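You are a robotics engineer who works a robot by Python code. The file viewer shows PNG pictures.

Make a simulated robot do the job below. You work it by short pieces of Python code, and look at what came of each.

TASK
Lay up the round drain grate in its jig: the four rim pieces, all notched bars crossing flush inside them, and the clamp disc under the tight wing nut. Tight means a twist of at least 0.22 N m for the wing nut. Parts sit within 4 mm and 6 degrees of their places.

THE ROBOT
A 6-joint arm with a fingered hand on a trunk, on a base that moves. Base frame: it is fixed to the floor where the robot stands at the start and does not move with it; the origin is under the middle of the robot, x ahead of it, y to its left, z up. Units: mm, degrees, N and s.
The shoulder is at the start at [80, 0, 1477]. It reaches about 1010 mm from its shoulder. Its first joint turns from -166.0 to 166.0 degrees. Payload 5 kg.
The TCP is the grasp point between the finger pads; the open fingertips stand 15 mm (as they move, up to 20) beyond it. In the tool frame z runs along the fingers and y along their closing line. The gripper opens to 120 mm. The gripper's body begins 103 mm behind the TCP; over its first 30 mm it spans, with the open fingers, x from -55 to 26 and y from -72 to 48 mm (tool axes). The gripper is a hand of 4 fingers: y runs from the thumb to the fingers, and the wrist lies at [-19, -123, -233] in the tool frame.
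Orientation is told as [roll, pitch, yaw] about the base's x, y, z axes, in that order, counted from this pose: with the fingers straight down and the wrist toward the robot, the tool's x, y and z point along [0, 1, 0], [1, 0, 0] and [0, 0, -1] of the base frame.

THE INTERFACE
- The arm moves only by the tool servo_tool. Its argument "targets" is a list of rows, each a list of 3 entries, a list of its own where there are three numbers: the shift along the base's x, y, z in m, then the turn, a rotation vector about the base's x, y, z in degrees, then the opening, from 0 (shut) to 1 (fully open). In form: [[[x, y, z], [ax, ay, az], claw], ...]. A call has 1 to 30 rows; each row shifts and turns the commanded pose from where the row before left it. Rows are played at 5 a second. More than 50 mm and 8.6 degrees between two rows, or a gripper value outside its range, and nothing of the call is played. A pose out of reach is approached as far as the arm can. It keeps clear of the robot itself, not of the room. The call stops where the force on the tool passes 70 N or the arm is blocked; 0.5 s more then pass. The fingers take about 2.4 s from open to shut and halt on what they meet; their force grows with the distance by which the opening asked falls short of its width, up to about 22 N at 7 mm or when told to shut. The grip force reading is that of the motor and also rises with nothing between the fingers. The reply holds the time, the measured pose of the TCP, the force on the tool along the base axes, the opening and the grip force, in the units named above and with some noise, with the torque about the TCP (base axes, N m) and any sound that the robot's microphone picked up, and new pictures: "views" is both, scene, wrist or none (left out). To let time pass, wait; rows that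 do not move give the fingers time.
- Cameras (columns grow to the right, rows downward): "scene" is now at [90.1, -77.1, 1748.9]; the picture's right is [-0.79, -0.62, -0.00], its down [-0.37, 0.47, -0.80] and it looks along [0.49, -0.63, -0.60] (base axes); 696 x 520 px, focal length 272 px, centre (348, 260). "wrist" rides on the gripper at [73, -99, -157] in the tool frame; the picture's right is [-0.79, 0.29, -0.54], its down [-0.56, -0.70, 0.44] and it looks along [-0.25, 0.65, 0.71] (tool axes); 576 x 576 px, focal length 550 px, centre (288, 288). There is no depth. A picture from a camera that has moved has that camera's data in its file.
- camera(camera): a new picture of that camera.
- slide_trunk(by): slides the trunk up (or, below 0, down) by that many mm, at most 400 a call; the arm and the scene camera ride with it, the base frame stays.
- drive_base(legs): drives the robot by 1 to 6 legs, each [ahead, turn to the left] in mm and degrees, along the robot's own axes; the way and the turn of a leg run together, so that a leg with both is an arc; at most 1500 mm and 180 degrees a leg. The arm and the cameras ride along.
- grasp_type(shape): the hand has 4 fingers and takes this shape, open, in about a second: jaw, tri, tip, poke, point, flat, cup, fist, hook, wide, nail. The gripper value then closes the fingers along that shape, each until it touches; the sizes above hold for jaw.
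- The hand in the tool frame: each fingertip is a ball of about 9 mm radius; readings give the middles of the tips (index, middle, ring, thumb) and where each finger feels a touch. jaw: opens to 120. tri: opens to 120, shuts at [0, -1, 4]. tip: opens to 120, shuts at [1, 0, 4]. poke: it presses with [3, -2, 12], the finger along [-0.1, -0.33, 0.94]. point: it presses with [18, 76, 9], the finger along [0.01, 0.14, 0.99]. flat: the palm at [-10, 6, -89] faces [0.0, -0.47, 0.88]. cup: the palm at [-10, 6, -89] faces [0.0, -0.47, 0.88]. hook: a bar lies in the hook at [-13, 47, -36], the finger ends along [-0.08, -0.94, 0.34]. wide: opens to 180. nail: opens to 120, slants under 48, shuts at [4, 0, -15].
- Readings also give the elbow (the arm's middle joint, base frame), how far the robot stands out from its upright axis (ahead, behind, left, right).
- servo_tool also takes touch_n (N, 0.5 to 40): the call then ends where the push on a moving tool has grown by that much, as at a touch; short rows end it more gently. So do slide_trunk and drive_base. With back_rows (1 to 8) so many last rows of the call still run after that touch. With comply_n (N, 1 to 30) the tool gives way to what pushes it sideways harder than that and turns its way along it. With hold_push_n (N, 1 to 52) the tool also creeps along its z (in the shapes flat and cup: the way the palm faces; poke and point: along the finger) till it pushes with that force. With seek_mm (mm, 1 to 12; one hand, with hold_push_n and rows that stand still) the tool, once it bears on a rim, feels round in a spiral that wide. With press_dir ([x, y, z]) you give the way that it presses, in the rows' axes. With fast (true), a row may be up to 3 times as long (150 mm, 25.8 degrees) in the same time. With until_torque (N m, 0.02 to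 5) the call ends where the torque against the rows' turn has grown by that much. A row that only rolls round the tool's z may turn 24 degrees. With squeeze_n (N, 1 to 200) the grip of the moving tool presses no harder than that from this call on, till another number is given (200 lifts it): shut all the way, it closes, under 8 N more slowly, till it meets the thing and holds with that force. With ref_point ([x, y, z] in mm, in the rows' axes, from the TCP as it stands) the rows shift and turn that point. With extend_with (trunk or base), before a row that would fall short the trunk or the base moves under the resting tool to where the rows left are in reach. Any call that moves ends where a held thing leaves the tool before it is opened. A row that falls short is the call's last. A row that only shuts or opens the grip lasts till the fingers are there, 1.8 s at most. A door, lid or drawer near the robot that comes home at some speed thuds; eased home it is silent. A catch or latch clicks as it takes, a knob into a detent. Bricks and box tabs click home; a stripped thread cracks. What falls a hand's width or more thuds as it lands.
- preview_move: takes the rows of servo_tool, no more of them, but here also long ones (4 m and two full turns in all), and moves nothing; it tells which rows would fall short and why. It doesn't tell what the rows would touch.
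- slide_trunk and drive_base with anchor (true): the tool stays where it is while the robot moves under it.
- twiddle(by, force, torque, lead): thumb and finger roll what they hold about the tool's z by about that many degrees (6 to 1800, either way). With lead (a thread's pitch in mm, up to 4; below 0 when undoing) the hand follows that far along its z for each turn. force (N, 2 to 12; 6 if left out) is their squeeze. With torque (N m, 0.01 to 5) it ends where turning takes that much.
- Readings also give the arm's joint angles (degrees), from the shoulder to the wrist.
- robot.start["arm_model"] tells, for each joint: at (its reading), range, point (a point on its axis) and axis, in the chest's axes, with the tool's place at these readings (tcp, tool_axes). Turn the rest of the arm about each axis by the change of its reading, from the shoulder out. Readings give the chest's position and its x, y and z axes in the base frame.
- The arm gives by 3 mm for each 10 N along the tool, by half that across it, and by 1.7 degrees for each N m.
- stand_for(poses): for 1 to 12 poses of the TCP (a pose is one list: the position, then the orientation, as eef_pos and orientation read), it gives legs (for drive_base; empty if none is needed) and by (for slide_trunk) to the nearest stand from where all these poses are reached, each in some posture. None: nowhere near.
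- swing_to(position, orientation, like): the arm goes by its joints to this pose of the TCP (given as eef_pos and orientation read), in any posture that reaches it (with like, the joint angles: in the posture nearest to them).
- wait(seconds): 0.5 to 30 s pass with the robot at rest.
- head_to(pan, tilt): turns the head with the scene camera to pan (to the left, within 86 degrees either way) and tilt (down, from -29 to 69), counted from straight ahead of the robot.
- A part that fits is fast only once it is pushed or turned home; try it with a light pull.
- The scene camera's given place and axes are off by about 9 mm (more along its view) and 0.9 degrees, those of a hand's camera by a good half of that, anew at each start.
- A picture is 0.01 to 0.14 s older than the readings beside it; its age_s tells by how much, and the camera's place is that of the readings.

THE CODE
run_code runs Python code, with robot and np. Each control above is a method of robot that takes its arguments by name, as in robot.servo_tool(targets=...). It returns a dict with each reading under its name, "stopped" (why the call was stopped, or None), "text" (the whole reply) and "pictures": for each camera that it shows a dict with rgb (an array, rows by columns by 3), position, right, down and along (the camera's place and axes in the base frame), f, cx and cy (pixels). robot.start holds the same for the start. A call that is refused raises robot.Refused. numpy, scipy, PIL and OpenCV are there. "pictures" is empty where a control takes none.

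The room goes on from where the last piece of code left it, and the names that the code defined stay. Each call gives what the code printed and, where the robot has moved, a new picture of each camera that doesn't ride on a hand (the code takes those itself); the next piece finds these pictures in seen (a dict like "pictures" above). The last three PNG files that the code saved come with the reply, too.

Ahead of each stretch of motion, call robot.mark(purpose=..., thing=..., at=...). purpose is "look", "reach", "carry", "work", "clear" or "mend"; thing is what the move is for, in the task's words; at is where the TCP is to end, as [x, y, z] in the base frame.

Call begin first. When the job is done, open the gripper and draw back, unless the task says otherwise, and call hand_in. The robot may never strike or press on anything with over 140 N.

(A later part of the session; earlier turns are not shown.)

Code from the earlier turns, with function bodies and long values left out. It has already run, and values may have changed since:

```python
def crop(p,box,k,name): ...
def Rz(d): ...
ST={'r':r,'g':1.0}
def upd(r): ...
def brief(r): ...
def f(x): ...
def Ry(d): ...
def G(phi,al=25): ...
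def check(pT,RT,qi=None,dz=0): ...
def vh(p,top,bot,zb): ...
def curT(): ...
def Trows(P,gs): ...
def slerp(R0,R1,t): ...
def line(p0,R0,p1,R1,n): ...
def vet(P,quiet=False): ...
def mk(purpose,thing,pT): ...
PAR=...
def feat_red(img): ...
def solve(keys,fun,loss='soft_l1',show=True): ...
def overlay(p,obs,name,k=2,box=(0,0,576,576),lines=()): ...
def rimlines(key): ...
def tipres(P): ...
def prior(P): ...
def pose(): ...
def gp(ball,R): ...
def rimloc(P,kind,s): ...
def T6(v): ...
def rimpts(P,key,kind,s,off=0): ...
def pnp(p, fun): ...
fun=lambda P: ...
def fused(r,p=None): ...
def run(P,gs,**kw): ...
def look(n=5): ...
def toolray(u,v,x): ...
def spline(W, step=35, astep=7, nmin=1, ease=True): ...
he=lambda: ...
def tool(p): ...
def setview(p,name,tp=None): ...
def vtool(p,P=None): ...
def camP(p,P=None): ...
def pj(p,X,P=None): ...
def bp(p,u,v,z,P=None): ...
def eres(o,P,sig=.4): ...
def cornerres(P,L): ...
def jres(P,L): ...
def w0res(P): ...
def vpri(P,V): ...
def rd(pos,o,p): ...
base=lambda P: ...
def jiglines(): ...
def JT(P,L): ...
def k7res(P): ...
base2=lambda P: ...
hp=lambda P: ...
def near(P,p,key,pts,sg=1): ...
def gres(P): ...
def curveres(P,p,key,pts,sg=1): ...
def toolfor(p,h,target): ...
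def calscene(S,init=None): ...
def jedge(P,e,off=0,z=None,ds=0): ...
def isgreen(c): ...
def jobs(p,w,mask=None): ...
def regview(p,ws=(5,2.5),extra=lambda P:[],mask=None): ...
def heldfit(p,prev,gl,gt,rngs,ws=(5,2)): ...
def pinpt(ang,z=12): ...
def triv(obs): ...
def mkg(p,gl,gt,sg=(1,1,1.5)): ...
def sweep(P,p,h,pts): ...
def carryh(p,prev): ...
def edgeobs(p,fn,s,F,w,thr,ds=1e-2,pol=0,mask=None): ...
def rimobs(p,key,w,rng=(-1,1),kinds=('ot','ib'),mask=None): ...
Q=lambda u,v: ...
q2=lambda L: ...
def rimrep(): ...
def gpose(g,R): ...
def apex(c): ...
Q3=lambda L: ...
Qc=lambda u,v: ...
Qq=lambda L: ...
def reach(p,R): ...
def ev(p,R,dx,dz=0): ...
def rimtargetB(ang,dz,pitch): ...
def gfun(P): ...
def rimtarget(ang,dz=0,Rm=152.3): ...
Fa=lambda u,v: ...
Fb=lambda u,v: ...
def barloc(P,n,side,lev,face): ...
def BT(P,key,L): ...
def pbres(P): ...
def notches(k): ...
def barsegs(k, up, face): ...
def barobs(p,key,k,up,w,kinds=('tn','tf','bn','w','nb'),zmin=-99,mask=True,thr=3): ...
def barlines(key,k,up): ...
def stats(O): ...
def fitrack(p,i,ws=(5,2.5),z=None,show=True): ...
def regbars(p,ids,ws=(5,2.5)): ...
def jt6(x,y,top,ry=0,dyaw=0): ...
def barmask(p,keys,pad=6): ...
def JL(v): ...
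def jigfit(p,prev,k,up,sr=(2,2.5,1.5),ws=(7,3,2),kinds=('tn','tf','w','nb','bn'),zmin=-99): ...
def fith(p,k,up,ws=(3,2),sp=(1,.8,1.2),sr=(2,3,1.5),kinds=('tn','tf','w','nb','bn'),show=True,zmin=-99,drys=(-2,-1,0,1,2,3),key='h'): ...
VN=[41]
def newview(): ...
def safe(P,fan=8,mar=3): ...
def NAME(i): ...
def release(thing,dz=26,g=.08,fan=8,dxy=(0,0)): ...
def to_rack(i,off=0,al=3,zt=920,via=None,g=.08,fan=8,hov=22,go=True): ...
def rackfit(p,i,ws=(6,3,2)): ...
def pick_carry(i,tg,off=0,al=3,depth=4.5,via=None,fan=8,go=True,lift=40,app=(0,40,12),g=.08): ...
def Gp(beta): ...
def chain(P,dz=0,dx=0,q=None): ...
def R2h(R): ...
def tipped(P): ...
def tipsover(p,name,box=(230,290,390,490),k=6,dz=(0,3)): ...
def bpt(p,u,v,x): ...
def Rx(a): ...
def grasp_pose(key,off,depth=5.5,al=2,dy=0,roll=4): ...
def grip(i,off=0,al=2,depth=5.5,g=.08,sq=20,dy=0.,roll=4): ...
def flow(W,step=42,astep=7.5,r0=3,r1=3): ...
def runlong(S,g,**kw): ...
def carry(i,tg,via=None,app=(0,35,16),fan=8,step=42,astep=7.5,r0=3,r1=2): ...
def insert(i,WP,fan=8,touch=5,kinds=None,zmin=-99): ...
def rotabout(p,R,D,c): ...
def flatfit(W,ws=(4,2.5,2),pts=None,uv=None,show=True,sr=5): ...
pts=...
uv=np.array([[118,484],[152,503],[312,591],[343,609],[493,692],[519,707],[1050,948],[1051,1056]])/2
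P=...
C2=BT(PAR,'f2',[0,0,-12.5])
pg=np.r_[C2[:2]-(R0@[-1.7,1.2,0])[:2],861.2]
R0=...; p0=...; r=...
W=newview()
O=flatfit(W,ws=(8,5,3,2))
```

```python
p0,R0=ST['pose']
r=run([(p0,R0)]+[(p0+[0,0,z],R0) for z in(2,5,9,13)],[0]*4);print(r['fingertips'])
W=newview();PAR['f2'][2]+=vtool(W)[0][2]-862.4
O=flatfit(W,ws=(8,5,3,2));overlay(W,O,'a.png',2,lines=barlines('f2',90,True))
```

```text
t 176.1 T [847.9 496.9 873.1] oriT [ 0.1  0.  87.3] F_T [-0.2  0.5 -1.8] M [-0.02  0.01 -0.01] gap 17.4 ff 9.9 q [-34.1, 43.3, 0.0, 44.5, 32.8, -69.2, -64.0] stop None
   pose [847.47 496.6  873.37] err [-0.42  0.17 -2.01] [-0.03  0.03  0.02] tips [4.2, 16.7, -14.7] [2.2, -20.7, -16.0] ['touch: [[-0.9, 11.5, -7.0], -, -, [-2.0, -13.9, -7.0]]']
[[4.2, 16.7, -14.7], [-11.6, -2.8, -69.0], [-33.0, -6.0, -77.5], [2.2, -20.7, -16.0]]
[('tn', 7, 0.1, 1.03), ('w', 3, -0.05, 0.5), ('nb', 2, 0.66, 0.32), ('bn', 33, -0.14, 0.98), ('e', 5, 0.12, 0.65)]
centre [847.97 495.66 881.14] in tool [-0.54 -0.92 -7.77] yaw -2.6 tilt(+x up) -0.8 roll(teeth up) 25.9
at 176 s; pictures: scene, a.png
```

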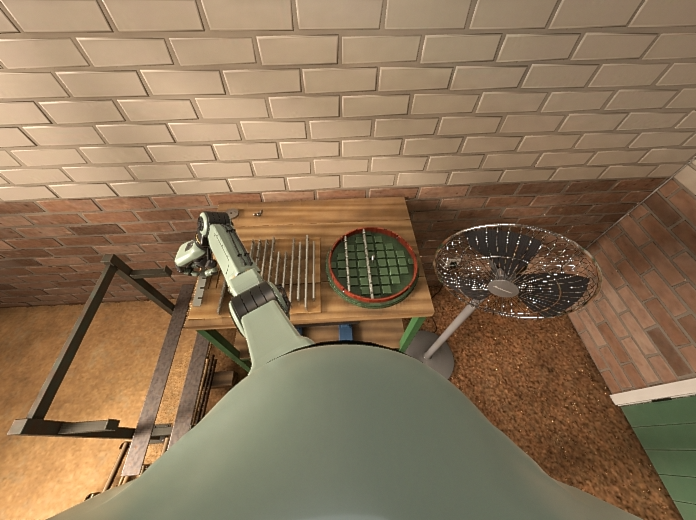

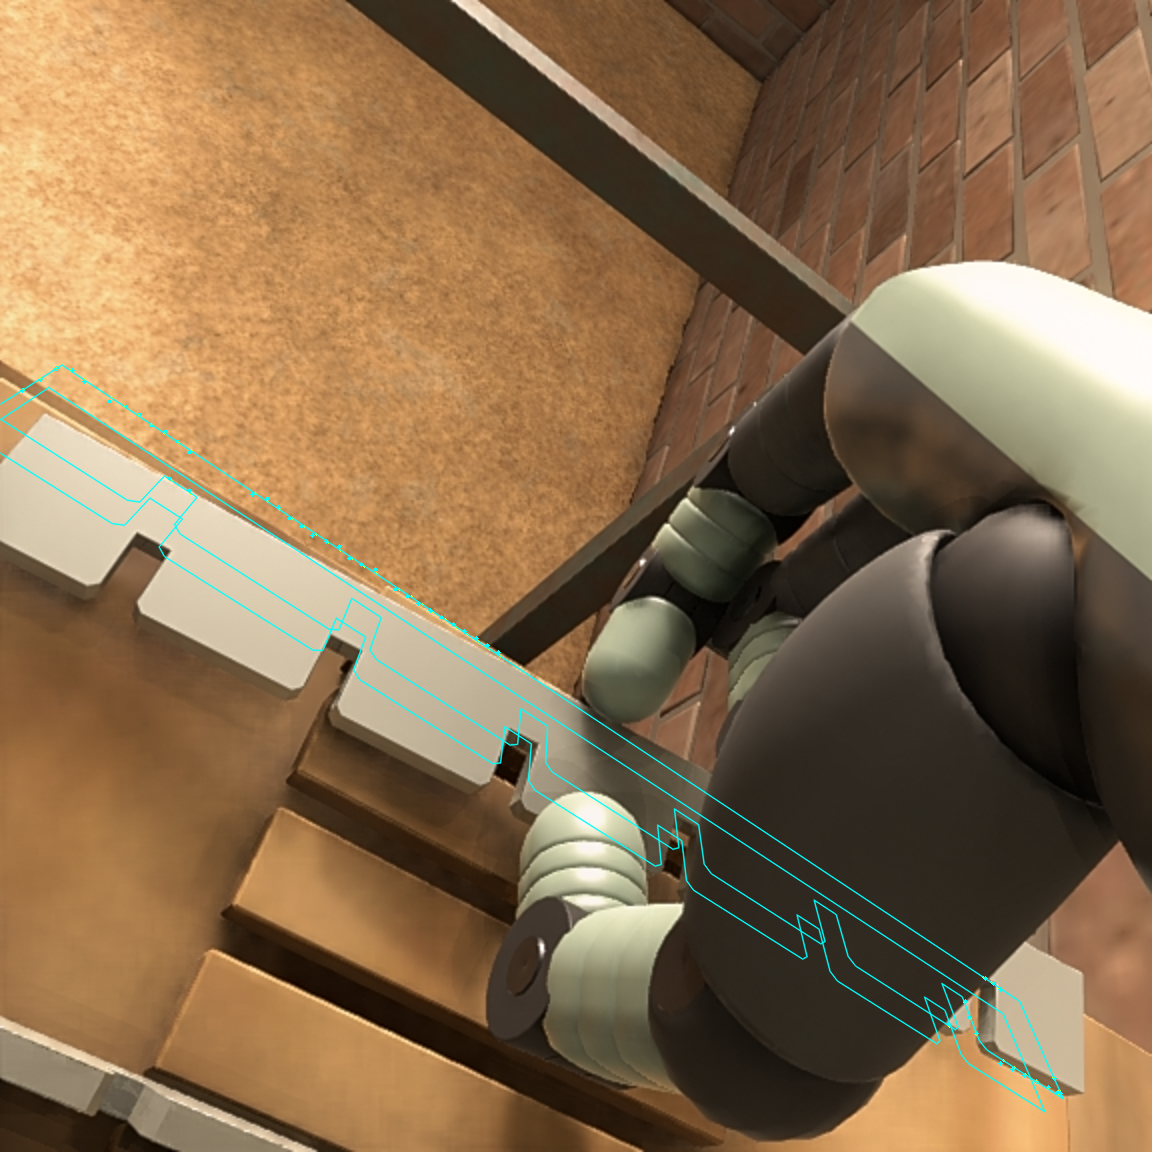

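```python
pts=np.array([[-117,2.45,-25],[-93,2.45,-12.5],[-87,2.45,-12.5],[-57,2.45,-12.5],[-51,2.45,-12.5],[-21,2.45,-12.5],[-15,2.45,-12.5],[117,2.45,-25],[117,2.45,0]])
uv=np.array([[43,413],[137,533],[171,551],[332,634],[361,650],[510,727],[538,743],[1083,972],[1083,1083]])/2
PAR['f2']=np.array([849,484,879,90,0,-1.5])
O=flatfit(W,pts=pts,uv=uv,ws=(2.5,2));overlay(W,O,'a.png',2,lines=barlines('f2',90,True));print(BT(PAR,'f2',[[-117,-2.45,-12],[-50,-2.45,-12]]))
```

```text
[('tn', 30, -0.14, 0.06), ('w', 17, 0.05, 0.97), ('nb', 5, 0.69, 0.03), ('bn', 39, -0.03, 0.2), ('e', 11, 0.08, 0.09)]
centre [849.   495.44 878.53] in tool [-1.58 -1.09 -5.16] yaw -1.0 tilt(+x up) 5.6 roll(teeth up) -2.6
[[732.8  497.07 864.74]
 [799.48 495.91 871.23]]
at 176 s; pictures: a.png
```

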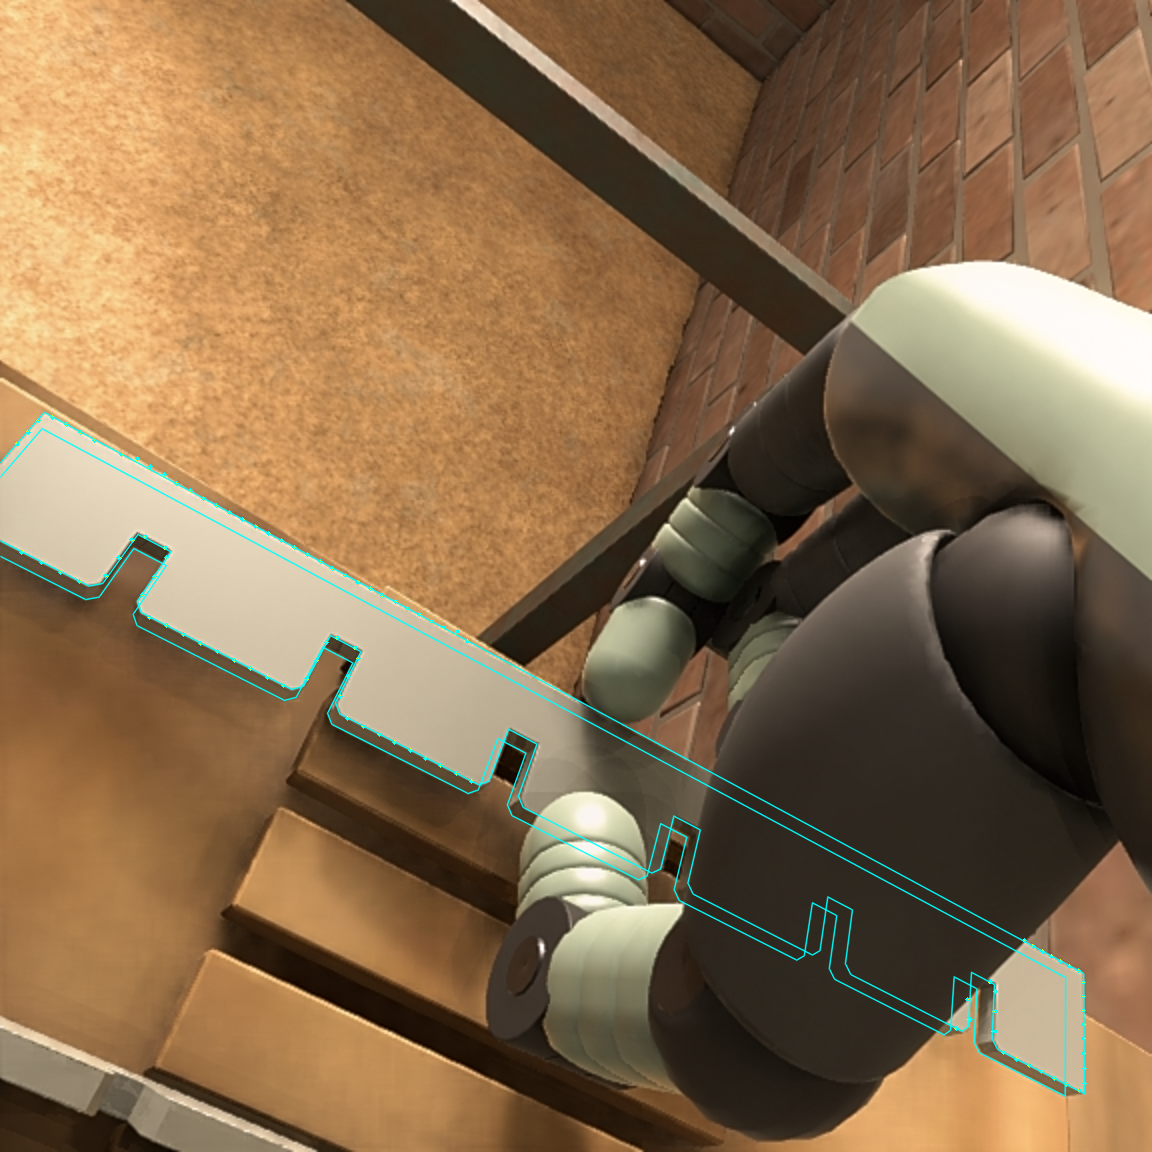

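```python
W=newview();O=flatfit(W,ws=(5,3,2))
r=upd(robot.wait(seconds=.5));brief(r);print(r.get('touch'))
W=newview();O=flatfit(W,ws=(5,3,2));overlay(W,O,'a.png',2,lines=barlines('f2',90,True));print(BT(PAR,'f2',[[-117,-2.45,-12],[-50,-2.45,-12]]))
```

```text
[('tn', 30, -0.14, 0.07), ('w', 17, 0.06, 0.98), ('nb', 5, 0.69, 0.03), ('bn', 39, -0.03, 0.19), ('e', 11, 0.08, 0.12)]
centre [849.   495.43 878.53] in tool [-1.58 -1.09 -5.16] yaw -1.0 tilt(+x up) 5.6 roll(teeth up) -2.6
t 176.6 T [847.8 497.  873.1] oriT [ 0.1  0.  87.3] F_T [-0.5 -0.5 -1.5] M [0.03 0.02 0.03] gap 17.4 ff 9.3 q [-34.1, 43.4, 0.0, 44.4, 32.8, -69.2, -64.0] stop None
[[-0.8, 11.2, -7.6], None, None, [-1.5, -13.6, -5.5]]
[('tn', 31, -0.21, 0.08), ('w', 17, 0.05, 1.13), ('nb', 5, 0.59, 0.05), ('bn', 37, -0.04, 0.13), ('e', 11, 0.17, 0.32)]
centre [849.06 495.58 878.68] in tool [-1.56 -1.06 -5.14] yaw -1.0 tilt(+x up) 5.4 roll(teeth up) -2.6
[[732.83 497.18 865.18]
 [799.52 496.04 871.5 ]]
at 177 s; pictures: scene, a.png
```

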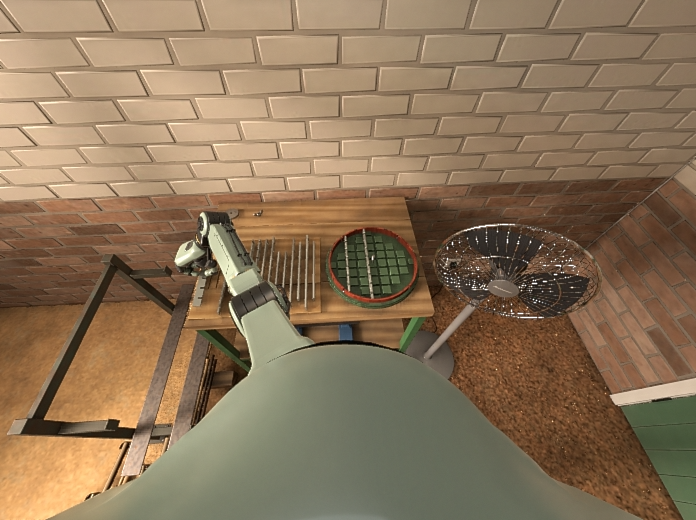

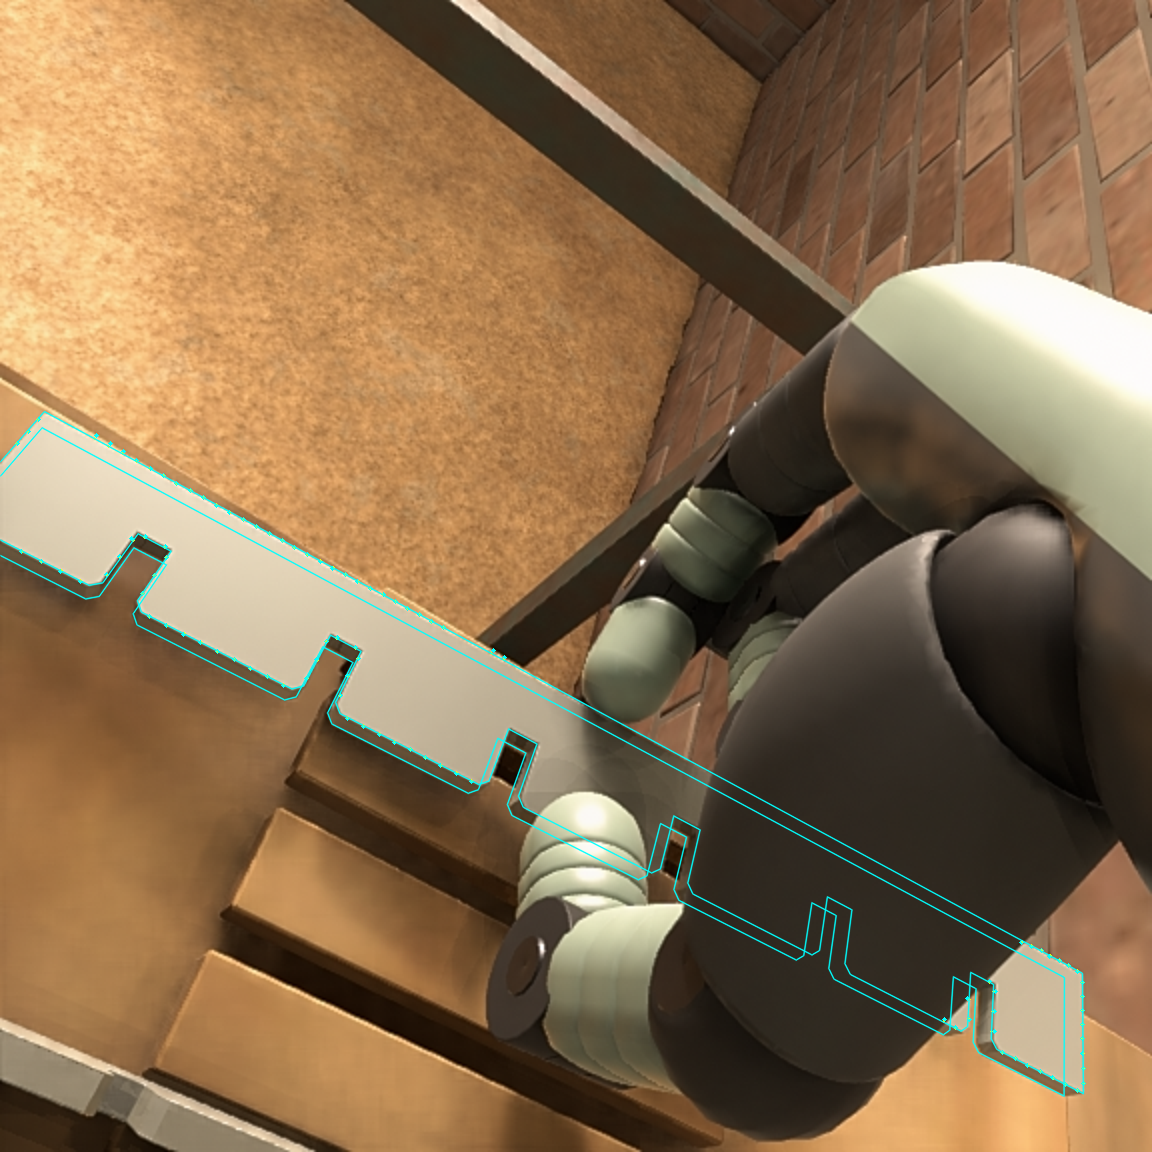

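```python
h=PAR['f2'].copy();c0=BT(PAR,'f2',[0,0,-12.5])
def ftg(c,yaw):
    Rb,_=T6([0,0,0,90,0,yaw]);return np.r_[np.array(c)-Rb@[0,0,-12.5],90,0,yaw]
p0,R0=vtool(W)
A=toolfor(W,h,ftg([c0[0],c0[1]-2,903],-1));B=toolfor(W,h,ftg([724.5,383.8,903],-90.4));Cc=toolfor(W,h,ftg([724.5,383.8,897],-90.4))
S=flow([(p0,R0),A],step=8,astep=1.6,r0=1,r1=1)+flow([A,B,Cc],step=20,astep=6.5,r0=4,r1=4)[1:]
safe(S);print(len(S))
r=run(S,[0]*(len(S)-1));print(r['fingertips'])
Wp=W;W=newview()
def carryf(W,Wp):
    t0,R0=vtool(Wp);t,R=vtool(W);Rh,th_=T6(PAR['f2']);D=R@R0.T;PAR['f2']=np.r_[t+D@(th_-t0),R2h(D@Rh)]
carryf(W,Wp);overlay(W,[],'a.png',2,lines=barlines('f2',90,True)+barlines('b4',18,True)+barlines('b7',54,True))
```

```text
vet: joint margin 30 fan 443 ikerr 0.0
25
t 181.8 T [724.6 385.7 892.1] oriT [ 5.4  2.7 -2.2] F_T [-0.5 -0.4 -1.9] M [-0.02  0.    0.  ] gap 17.3 ff 10.5 q [-48.1, 9.1, 0.0, 103.7, -20.9, -84.8, 44.8] stop None
   pose [725.07 386.13 892.52] err [-0.33  0.32  0.54] [-0.06 -0.1  -0.07] tips [4.2, 16.7, -14.7] [3.6, -20.8, -16.0] ['touch: [[-1.4, 10.5, -7.0], -, -, [-2.5, -14.3, -5.6]]']
[[4.2, 16.7, -14.7], [-11.6, -2.8, -69.0], [-33.1, -5.2, -76.9], [3.6, -20.8, -16.0]]
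at 182 s; pictures: scene, a.png
```

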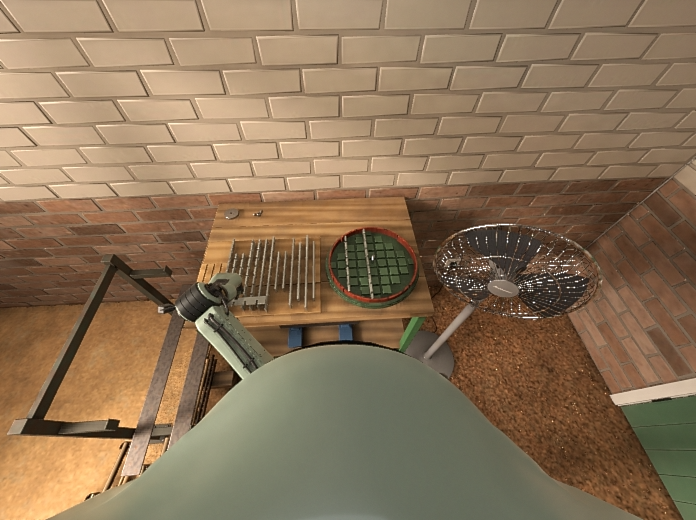

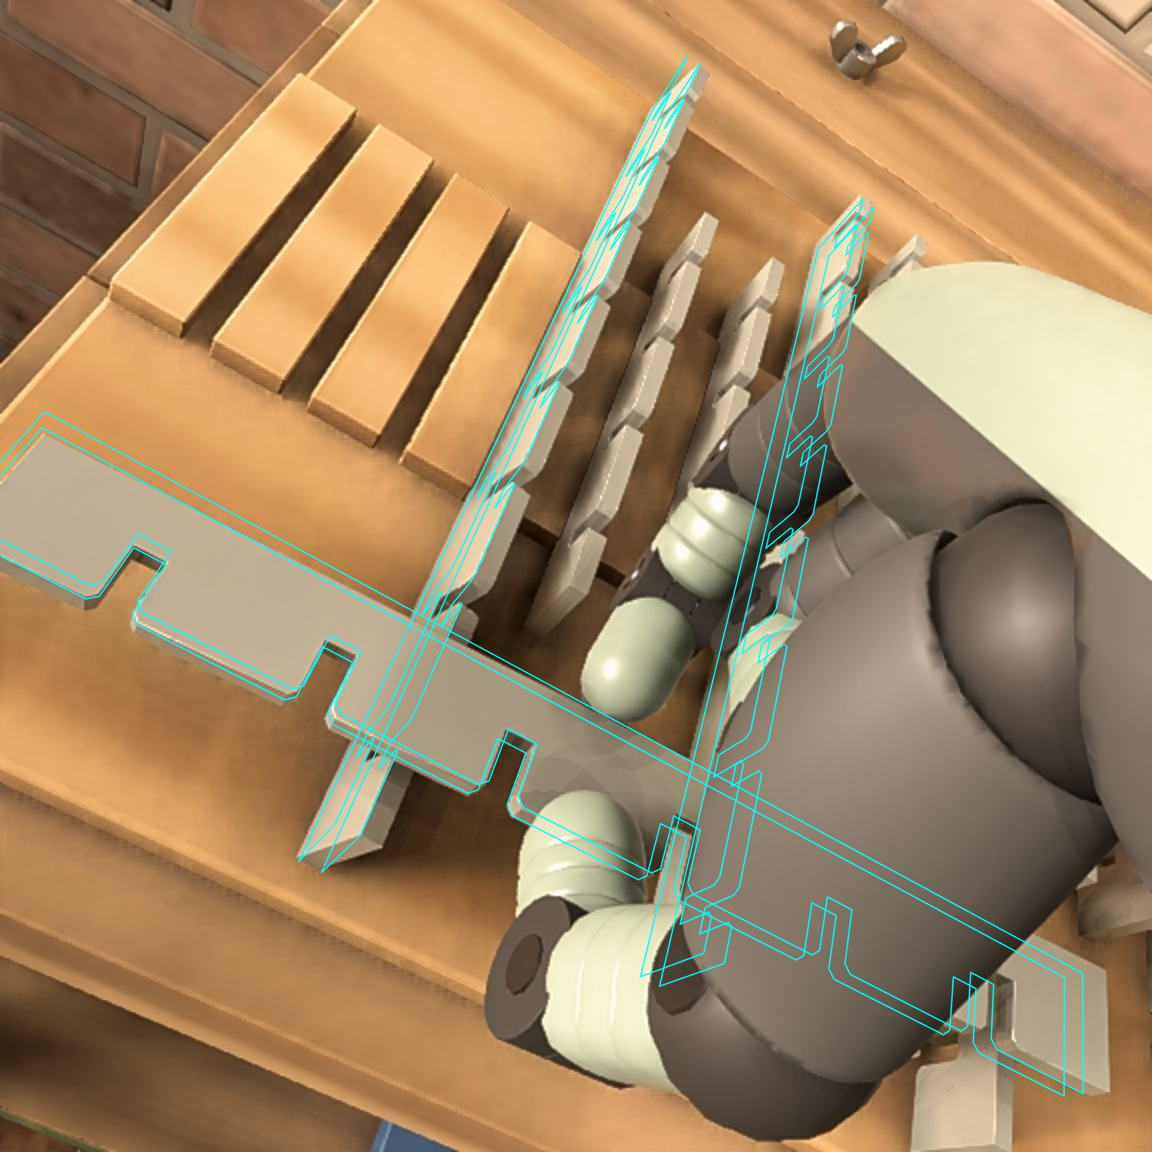

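```python
pts=np.array([[-117,2.45,-25],[-93,2.45,-12.5],[-87,2.45,-12.5],[-57,2.45,-12.5],[-51,2.45,-12.5],[-21,2.45,-12.5],[-15,2.45,-12.5],[117,2.45,-25],[117,2.45,0]])
uv=np.array([[43,433],[134,546],[167,563],[328,641],[357,656],[508,729],[536,743],[1105,971],[1109,1081]])/2
O=flatfit(W,pts=pts,uv=uv,ws=(2.5,2))
print(PAR['b4'])
for u,v in[(382,845),(345,832),(298,860),(325,872),(710,75),(693,63)]: print([bp(W,u/2,v/2,z) for z in(884.3,859.5)])
crop(W,(120,200,330,450),5,'a.png')
Wq=globals()['W%d'%(VN[0]-4)];crop(Wq,(0,480,240,576),5,'b.png')
```

```text
[('tn', 31, -0.28, 0.31), ('w', 17, -0.07, 0.41), ('nb', 6, 0.77, 0.05), ('bn', 44, 0.03, 0.19), ('e', 11, 0.11, 0.2)]
centre [723.89 384.3  897.65] in tool [-1.39 -1.34 -5.22] yaw -90.8 tilt(+x up) 3.4 roll(teeth up) 1.2
[848.45 421.27 884.3   -0.07   0.    -0.33]
[array([700.76, 415.46, 884.3 ]), array([710.62, 410.79, 859.5 ])]
[array([699.99, 422.43, 884.3 ]), array([709.75, 418.68, 859.5 ])]
[array([692.03, 427.84, 884.3 ]), array([700.73, 424.81, 859.5 ])]
[array([692.12, 422.79, 884.3 ]), array([700.84, 419.09, 859.5 ])]
[array([994.13, 413.22, 884.3 ]), array([1043.04,  408.24,  859.5 ])]
[array([994.22, 420.21, 884.3 ]), array([1043.14,  416.17,  859.5 ])]
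at 182 s; pictures: a.png, b.png
```

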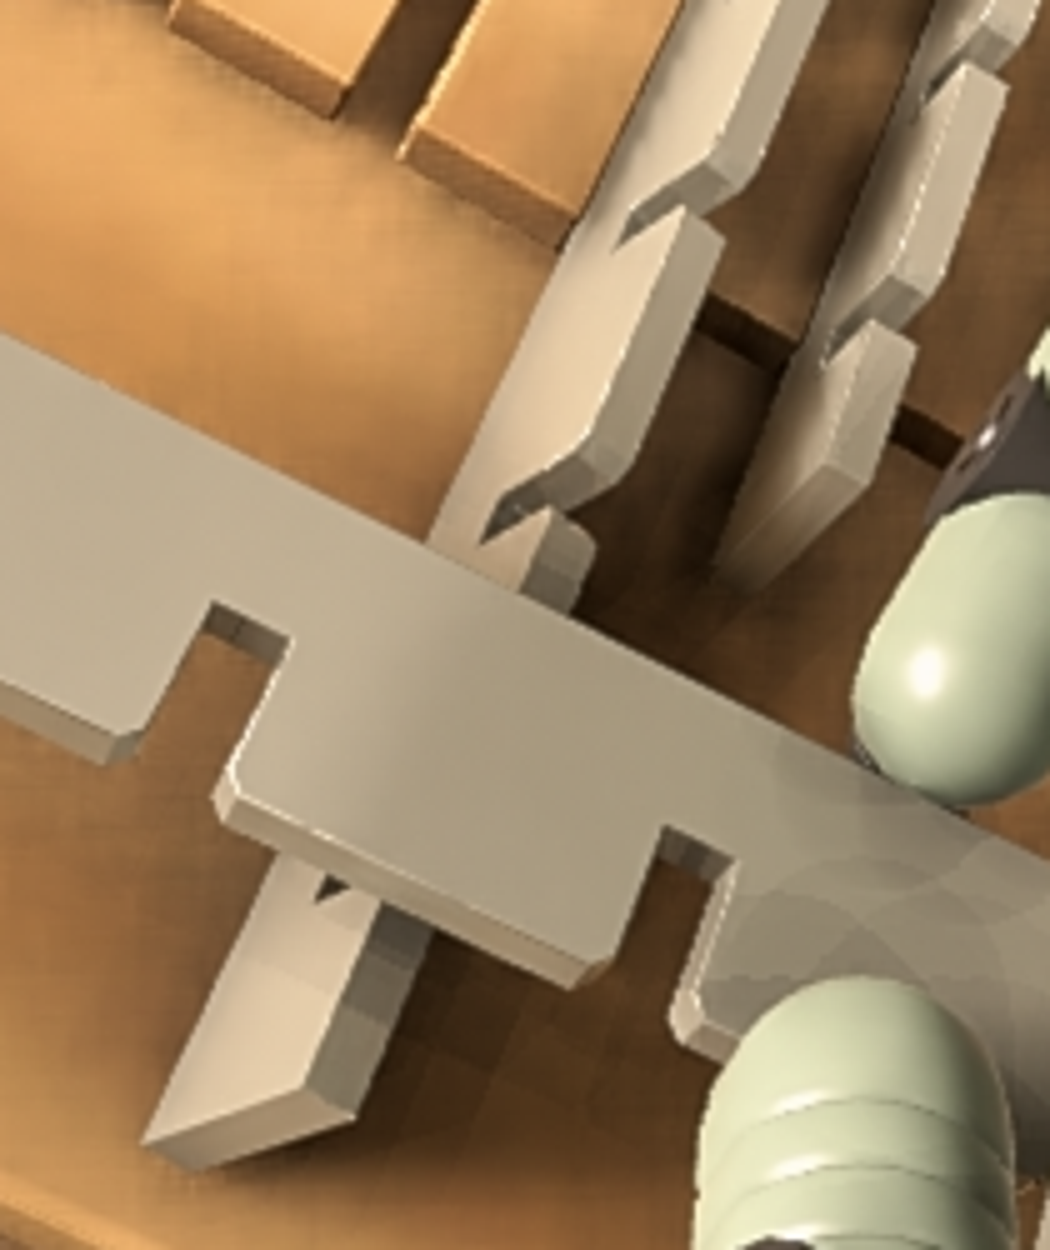

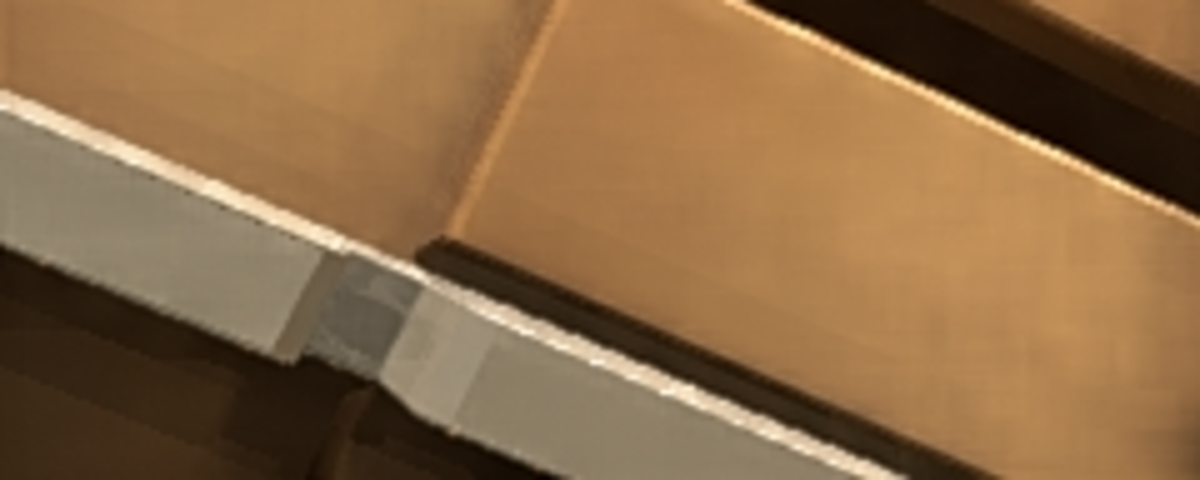

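```python
pts=np.array([[-147.9,2.45,0],[-147.9,-2.45,0],[-147.9,2.45,-25],[-147.9,-2.45,-25],[-94.5,2.45,0] ,[-85.5,2.45,0],[-85.5,-2.45,0],[-58.5,2.45,0],[-58.5,-2.45,0]])
uv=np.array([[303,1089],[356,1119],[140,1143],[195,1172],[560,513],[592,445],[637,473],[686,215],[725,240]])/5+[120,200]
PAR['b4l']=PAR['b4'].copy()
solve(['b4l'],lambda P:[(pj(W,BT(P,'b4l',pts),P)-uv)/.7,(P['b4l'][4:]-[0,-.35])/[.1,.3]]);print(np.round(pj(W,BT(PAR,'b4l',pts))-uv,1).tolist())
print(BT(PAR,'b4l',[[0,0,0],[0,0,-25]]))
overlay(W,[],'a.png',2,lines=barlines('f2',90,True)+barlines('b4l',18,True)+barlines('b5',126,True))
```

```text
b4l [849.29 415.92 882.27  13.58  -0.01  -0.39] +- [0.37 0.39 0.74 0.69 0.1  0.18]
cost 6.382616702104915 20
[[0.2, -0.4], [0.4, 0.3], [0.3, 0.0], [-0.4, 0.2], [-0.9, 0.6], [-0.2, -1.9], [-0.6, -0.9], [0.4, -0.0], [0.5, 1.5]]
[[849.29 415.92 882.27]
 [849.33 421.79 857.97]]
at 182 s; pictures: a.png
```

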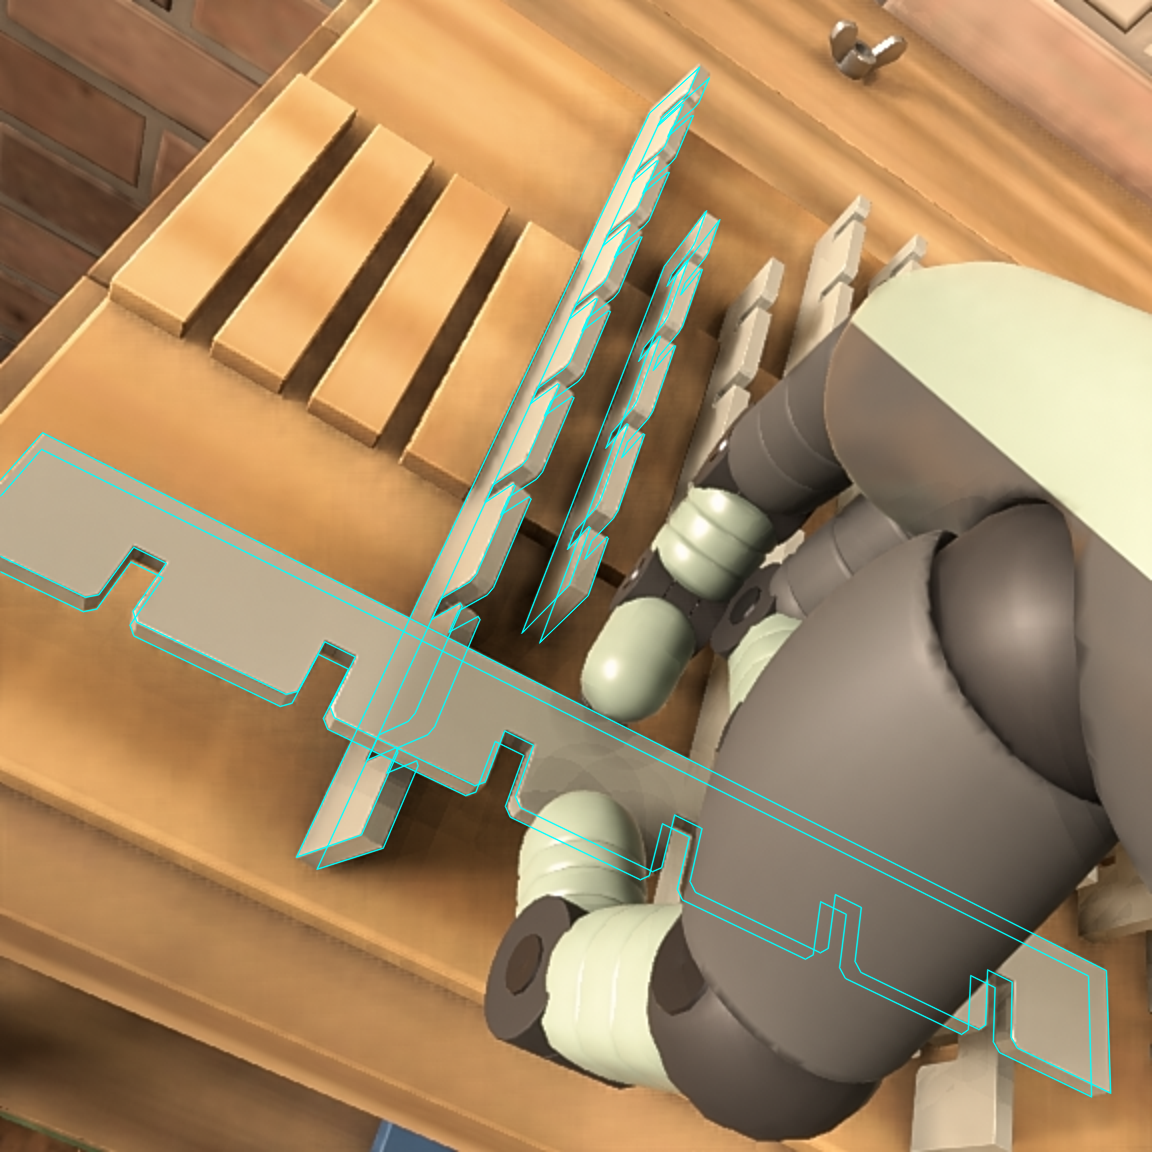

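```python
p0,R0=vtool(W)
P=[(p0,R0)]+[(p0+d,R0) for d in([.3,-1.5,-3],[.6,-3,-7],[.6,-3,-10],[.6,-2,-11.5],[.6,0,-11.7],[.6,.5,-11.7])]
r=run(P,[0]*6,touch_n=4)
Wp=W;W=newview();carryf(W,Wp)
overlay(W,[],'a.png',2,lines=barlines('f2',90,True)+barlines('b4',18,True))
```

```text
t 183.3 T [726.2 385.3 881.1] oriT [ 5.4  2.7 -2.1] F_T [-0.  -0.9 -0.8] M [ 0.03  0.02 -0.02] gap 17.4 ff 10.1 q [-48.0, 8.8, 0.0, 102.2, -20.9, -83.0, 45.4] stop None
   pose [726.45 385.83 881.49] err [ 0.78 -0.81  0.66] [0.03 0.03 0.05] tips [4.2, 16.7, -14.7] [3.6, -20.8, -16.0] ['touch: [[-0.7, 10.6, -7.2], -, -, [-1.2, -13.7, -5.9]]']
at 183 s; pictures: scene, a.png
```

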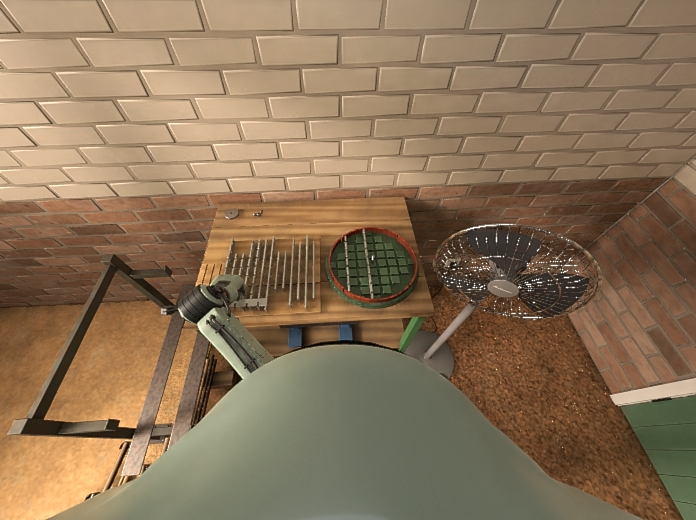

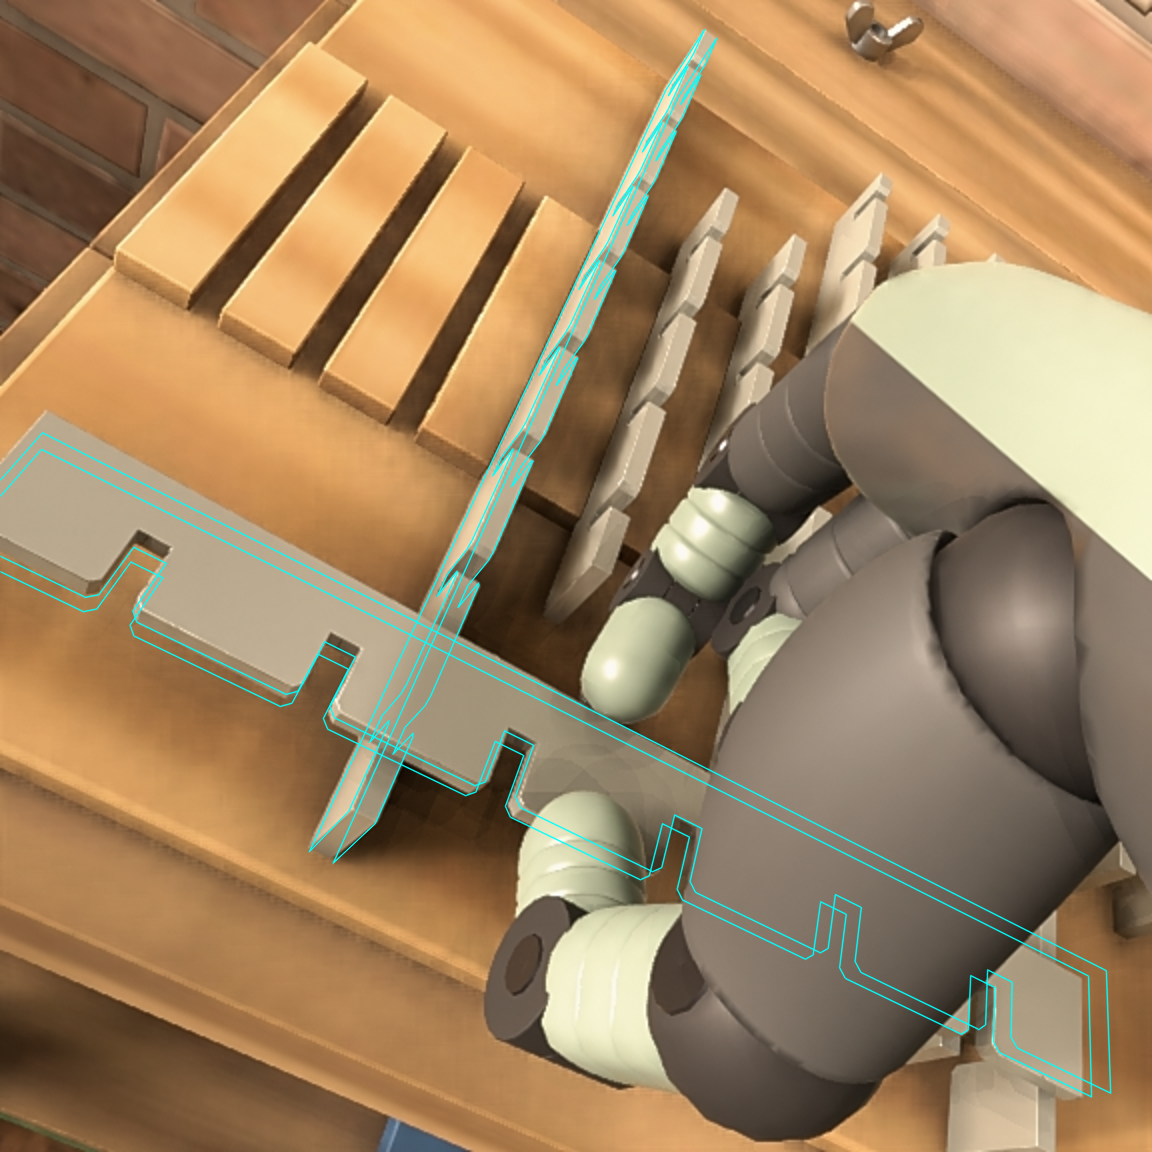

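```python
p0,R0=vtool(W);R1=Gp(80)
P=[(p0,R0),(p0,R0),(p0+[0,0,8],R0),(p0+[-3,0,24],slerp(R0,R1,.4)),(p0+[-10,-1,42],R1)]
safe(P);r=run(P,[.3]*4)
W=newview();PAR['f2']=ftg([725.3,384.3,886.75],-90.6)
O=flatfit(W,ws=(6,3,2),sr=.3)
r=upd(robot.grasp_type(shape='tri'))
overlay(W,O,'a.png',2,lines=barlines('f2',90,True)+barlines('b4',18,True))
```

```text
vet: joint margin 31 fan 479 ikerr 0.0
t 185.7 T [716.5 385.8 922.7] oriT [  0.1 -10.   -0. ] F_T [0.9 0.  0.5] M [-0.01 -0.02  0.  ] gap 35.4 ff 0.0 q [-55.4, 5.7, 0.0, 108.5, -35.2, -82.2, 46.0] stop None
   pose [716.49 385.69 922.74] err [ 0.04  0.86 -0.74] [0.02 0.05 0.01] tips [3.1, 27.2, -14.2] [2.6, -28.9, -16.5] []
[('tn', 36, -0.19, 0.66), ('w', 16, 0.11, 0.67), ('nb', 6, 0.44, 0.12), ('bn', 43, -0.01, 0.05), ('e', 7, -0.12, 0.16)]
centre [725.91 384.37 885.73] in tool [-1.33  2.89 38.08] yaw -90.8 tilt(+x up) 0.2 roll(teeth up) -0.1
at 187 s; pictures: scene, a.png
```

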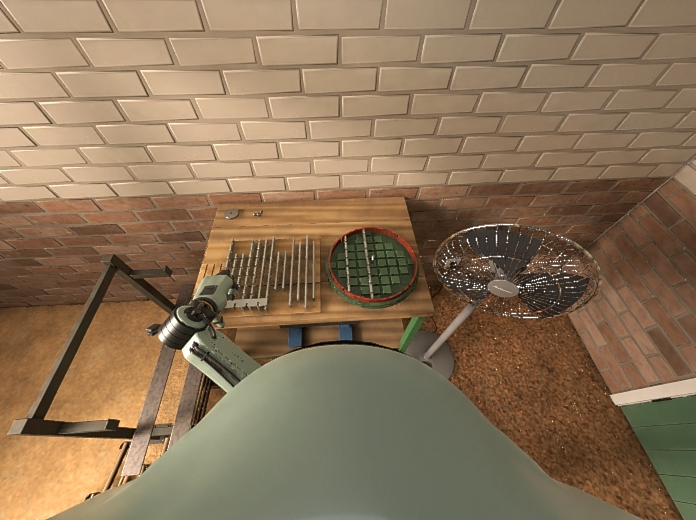

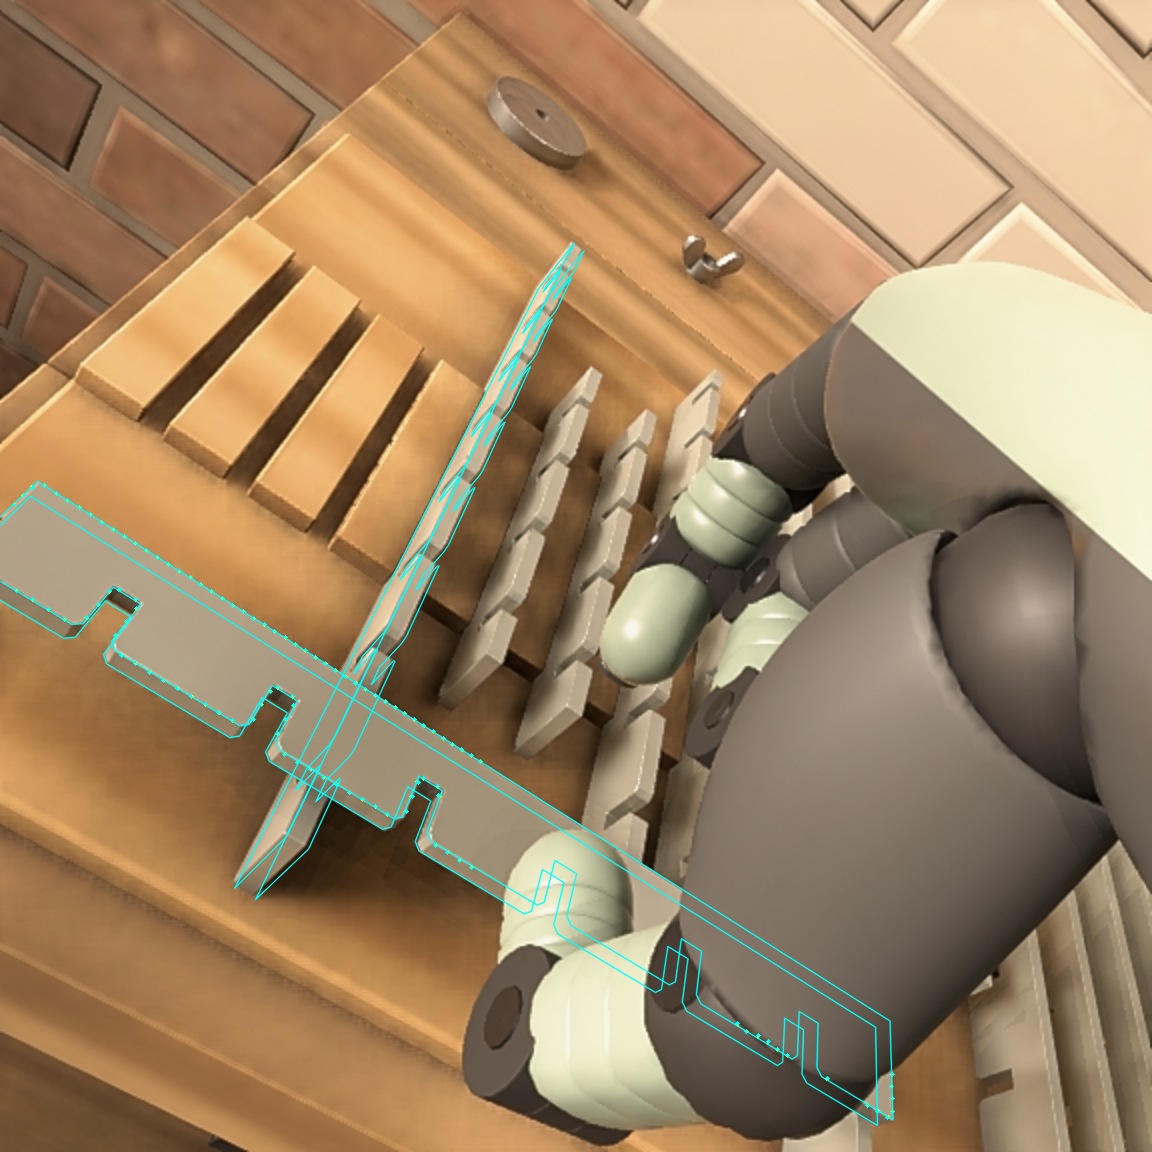

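```python
for u,v,z in[(0,797,859.3),(450,1030,859.3),(0,828,849),(0,950,849),(400,1140,849),(0,1035,849)]:print(bp(W,u/2,v/2,z))
R2=Rz(-.7)@Gp(28);C2=BT(PAR,'f2',[0,0,-8.5]);C2[2]=887.3;print(C2)
pg=C2-R2@[0,-.4,4.0];pa=pg+[-22,0,0];print(pg)
p0,R0=ST['pose']
S=flow([(p0,R0),(np.array([695,384.5,922.]),Gp(45)),(pa+[-6,0,14],R2),(pa,R2)],step=15,astep=5.5,r0=1,r1=2);safe(S);print(len(S))
gs=np.maximum(.125,1-.085*np.arange(1,len(S)))
for (p,R),g in zip(S[1:],gs):
    o=60*g+8.5
    print(np.round(p),round(g,2),'thumb',np.round(p+R@[0,-o,3]),'joint',np.round(p+R@[0,-o-10,-22]),'joint2',np.round(p+R@[0,-max(40,o*.4+36),-53]),'thenar',np.round(p+R@[0,-72,-110]),'cam',np.round(p+R@[73,-99,-157]))
print(robot.preview_move(targets=Trows(S+[(pg,R2)],list(gs)+[.125]))['text'])
```

```text
[694.01 472.1  859.3 ]
[695.64 369.56 859.3 ]
[694.03 469.1  849.  ]
[673.64 456.37 849.  ]
[675.23 368.99 849.  ]
[660.77 448.34 849.  ]
[721.91 384.43 887.3 ]
[718.57 384.47 889.53]
vet: joint margin 33 fan 490 ikerr 0.0
13
[715. 386. 923.] 0.92 thumb [654. 386. 906.] joint [638. 386. 928.] joint2 [643. 386. 961.] thenar [ 620.  386. 1014.] cam [ 584.  459. 1054.]
[711. 385. 923.] 0.83 thumb [657. 385. 902.] joint [640. 385. 922.] joint2 [639. 385. 954.] thenar [ 609.  385. 1005.] cam [ 568.  458. 1041.]
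[708. 385. 922.] 0.74 thumb [661. 385. 898.] joint [641. 385. 917.] joint2 [634. 385. 948.] thenar [598. 385. 994.] cam [ 554.  458. 1026.]
[705. 385. 922.] 0.66 thumb [664. 385. 896.] joint [643. 385. 913.] joint2 [631. 385. 942.] thenar [588. 385. 983.] cam [ 542.  458. 1011.]
[701. 385. 922.] 0.57 thumb [668. 385. 895.] joint [645. 385. 910.] joint2 [627. 385. 936.] thenar [580. 385. 972.] cam [531. 458. 995.]
[698. 385. 922.] 0.49 thumb [671. 385. 895.] joint [647. 385. 908.] joint2 [625. 385. 930.] thenar [572. 385. 960.] cam [521. 458. 978.]
[695. 384. 921.] 0.4 thumb [674. 385. 896.] joint [649. 385. 906.] joint2 [623. 385. 923.] thenar [566. 385. 947.] cam [513. 458. 960.]
[693. 384. 915.] 0.32 thumb [678. 385. 892.] joint [653. 385. 900.] joint2 [623. 385. 912.] thenar [563. 385. 928.] cam [509. 458. 937.]
[692. 384. 909.] 0.24 thumb [682. 385. 889.] joint [656. 385. 894.] joint2 [623. 385. 901.] thenar [560. 386. 910.] cam [507. 459. 913.]
[691. 384. 903.] 0.15 thumb [685. 385. 886.] joint [658. 385. 889.] joint2 [624. 385. 890.] thenar [560. 386. 891.] cam [507. 460. 889.]
[695. 384. 894.] 0.12 thumb [690. 385. 878.] joint [663. 385. 881.] joint2 [628. 385. 881.] thenar [564. 386. 882.] cam [510. 460. 880.]
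[697. 384. 890.] 0.12 thumb [692. 385. 874.] joint [665. 385. 877.] joint2 [630. 385. 877.] thenar [566. 386. 878.] cam [512. 460. 876.]
every row is in reach
fingertips at the last pose, as now bent (base frame): [[755.0, -392.0, 948.0], [737.0, -405.0, 947.0], [664.0, -337.0, 913.0], [709.0, -345.0, 827.0]]
at 187 s; pictures: scene
```

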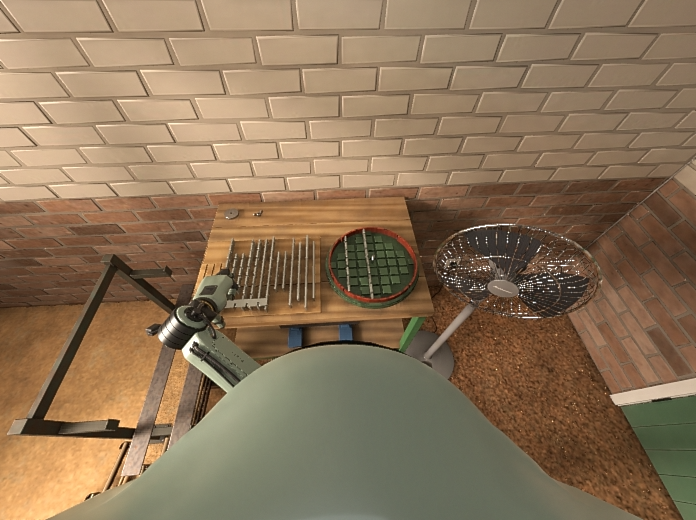

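```python
mk('mend',NAME(2),pg)
S=flow([(p0,R0),(np.array([695,384.5,922.]),Gp(45)),(pa+[-5,0,16],R2),(pa+[-1,0,5],R2)],step=15,astep=5.5,r0=1,r1=3);safe(S)
gs=np.maximum(.125,1-.085*np.arange(1,len(S)))
r=run(S,list(gs));print(r['fingertips'])
W=newview();overlay(W,[],'a.png',2,lines=barlines('f2',90,True)+barlines('b4',18,True))
```

```text
vet: joint margin 33 fan 490 ikerr 0.0
t 189.9 T [694.1 382.7 894.5] oriT [ -0.  -62.1  -0.8] F_T [-0.2  0.5 -0.2] M [-0.01 -0.02  0.01] gap 17.4 ff 0.8 q [-71.9, -2.1, 0.0, 77.3, -104.9, -72.0, 108.9] stop None
   pose [694.59 383.03 894.83] err [-0.98 -1.44  0.3 ] [ 0.01 -0.1   0.02] tips [10.9, 16.4, 4.7] [0.6, -18.4, 3.3] []
[[10.9, 16.4, 4.7], [-11.4, 16.7, 4.8], [-33.0, -8.2, -65.3], [0.6, -18.4, 3.3]]
at 190 s; pictures: scene, a.png
```

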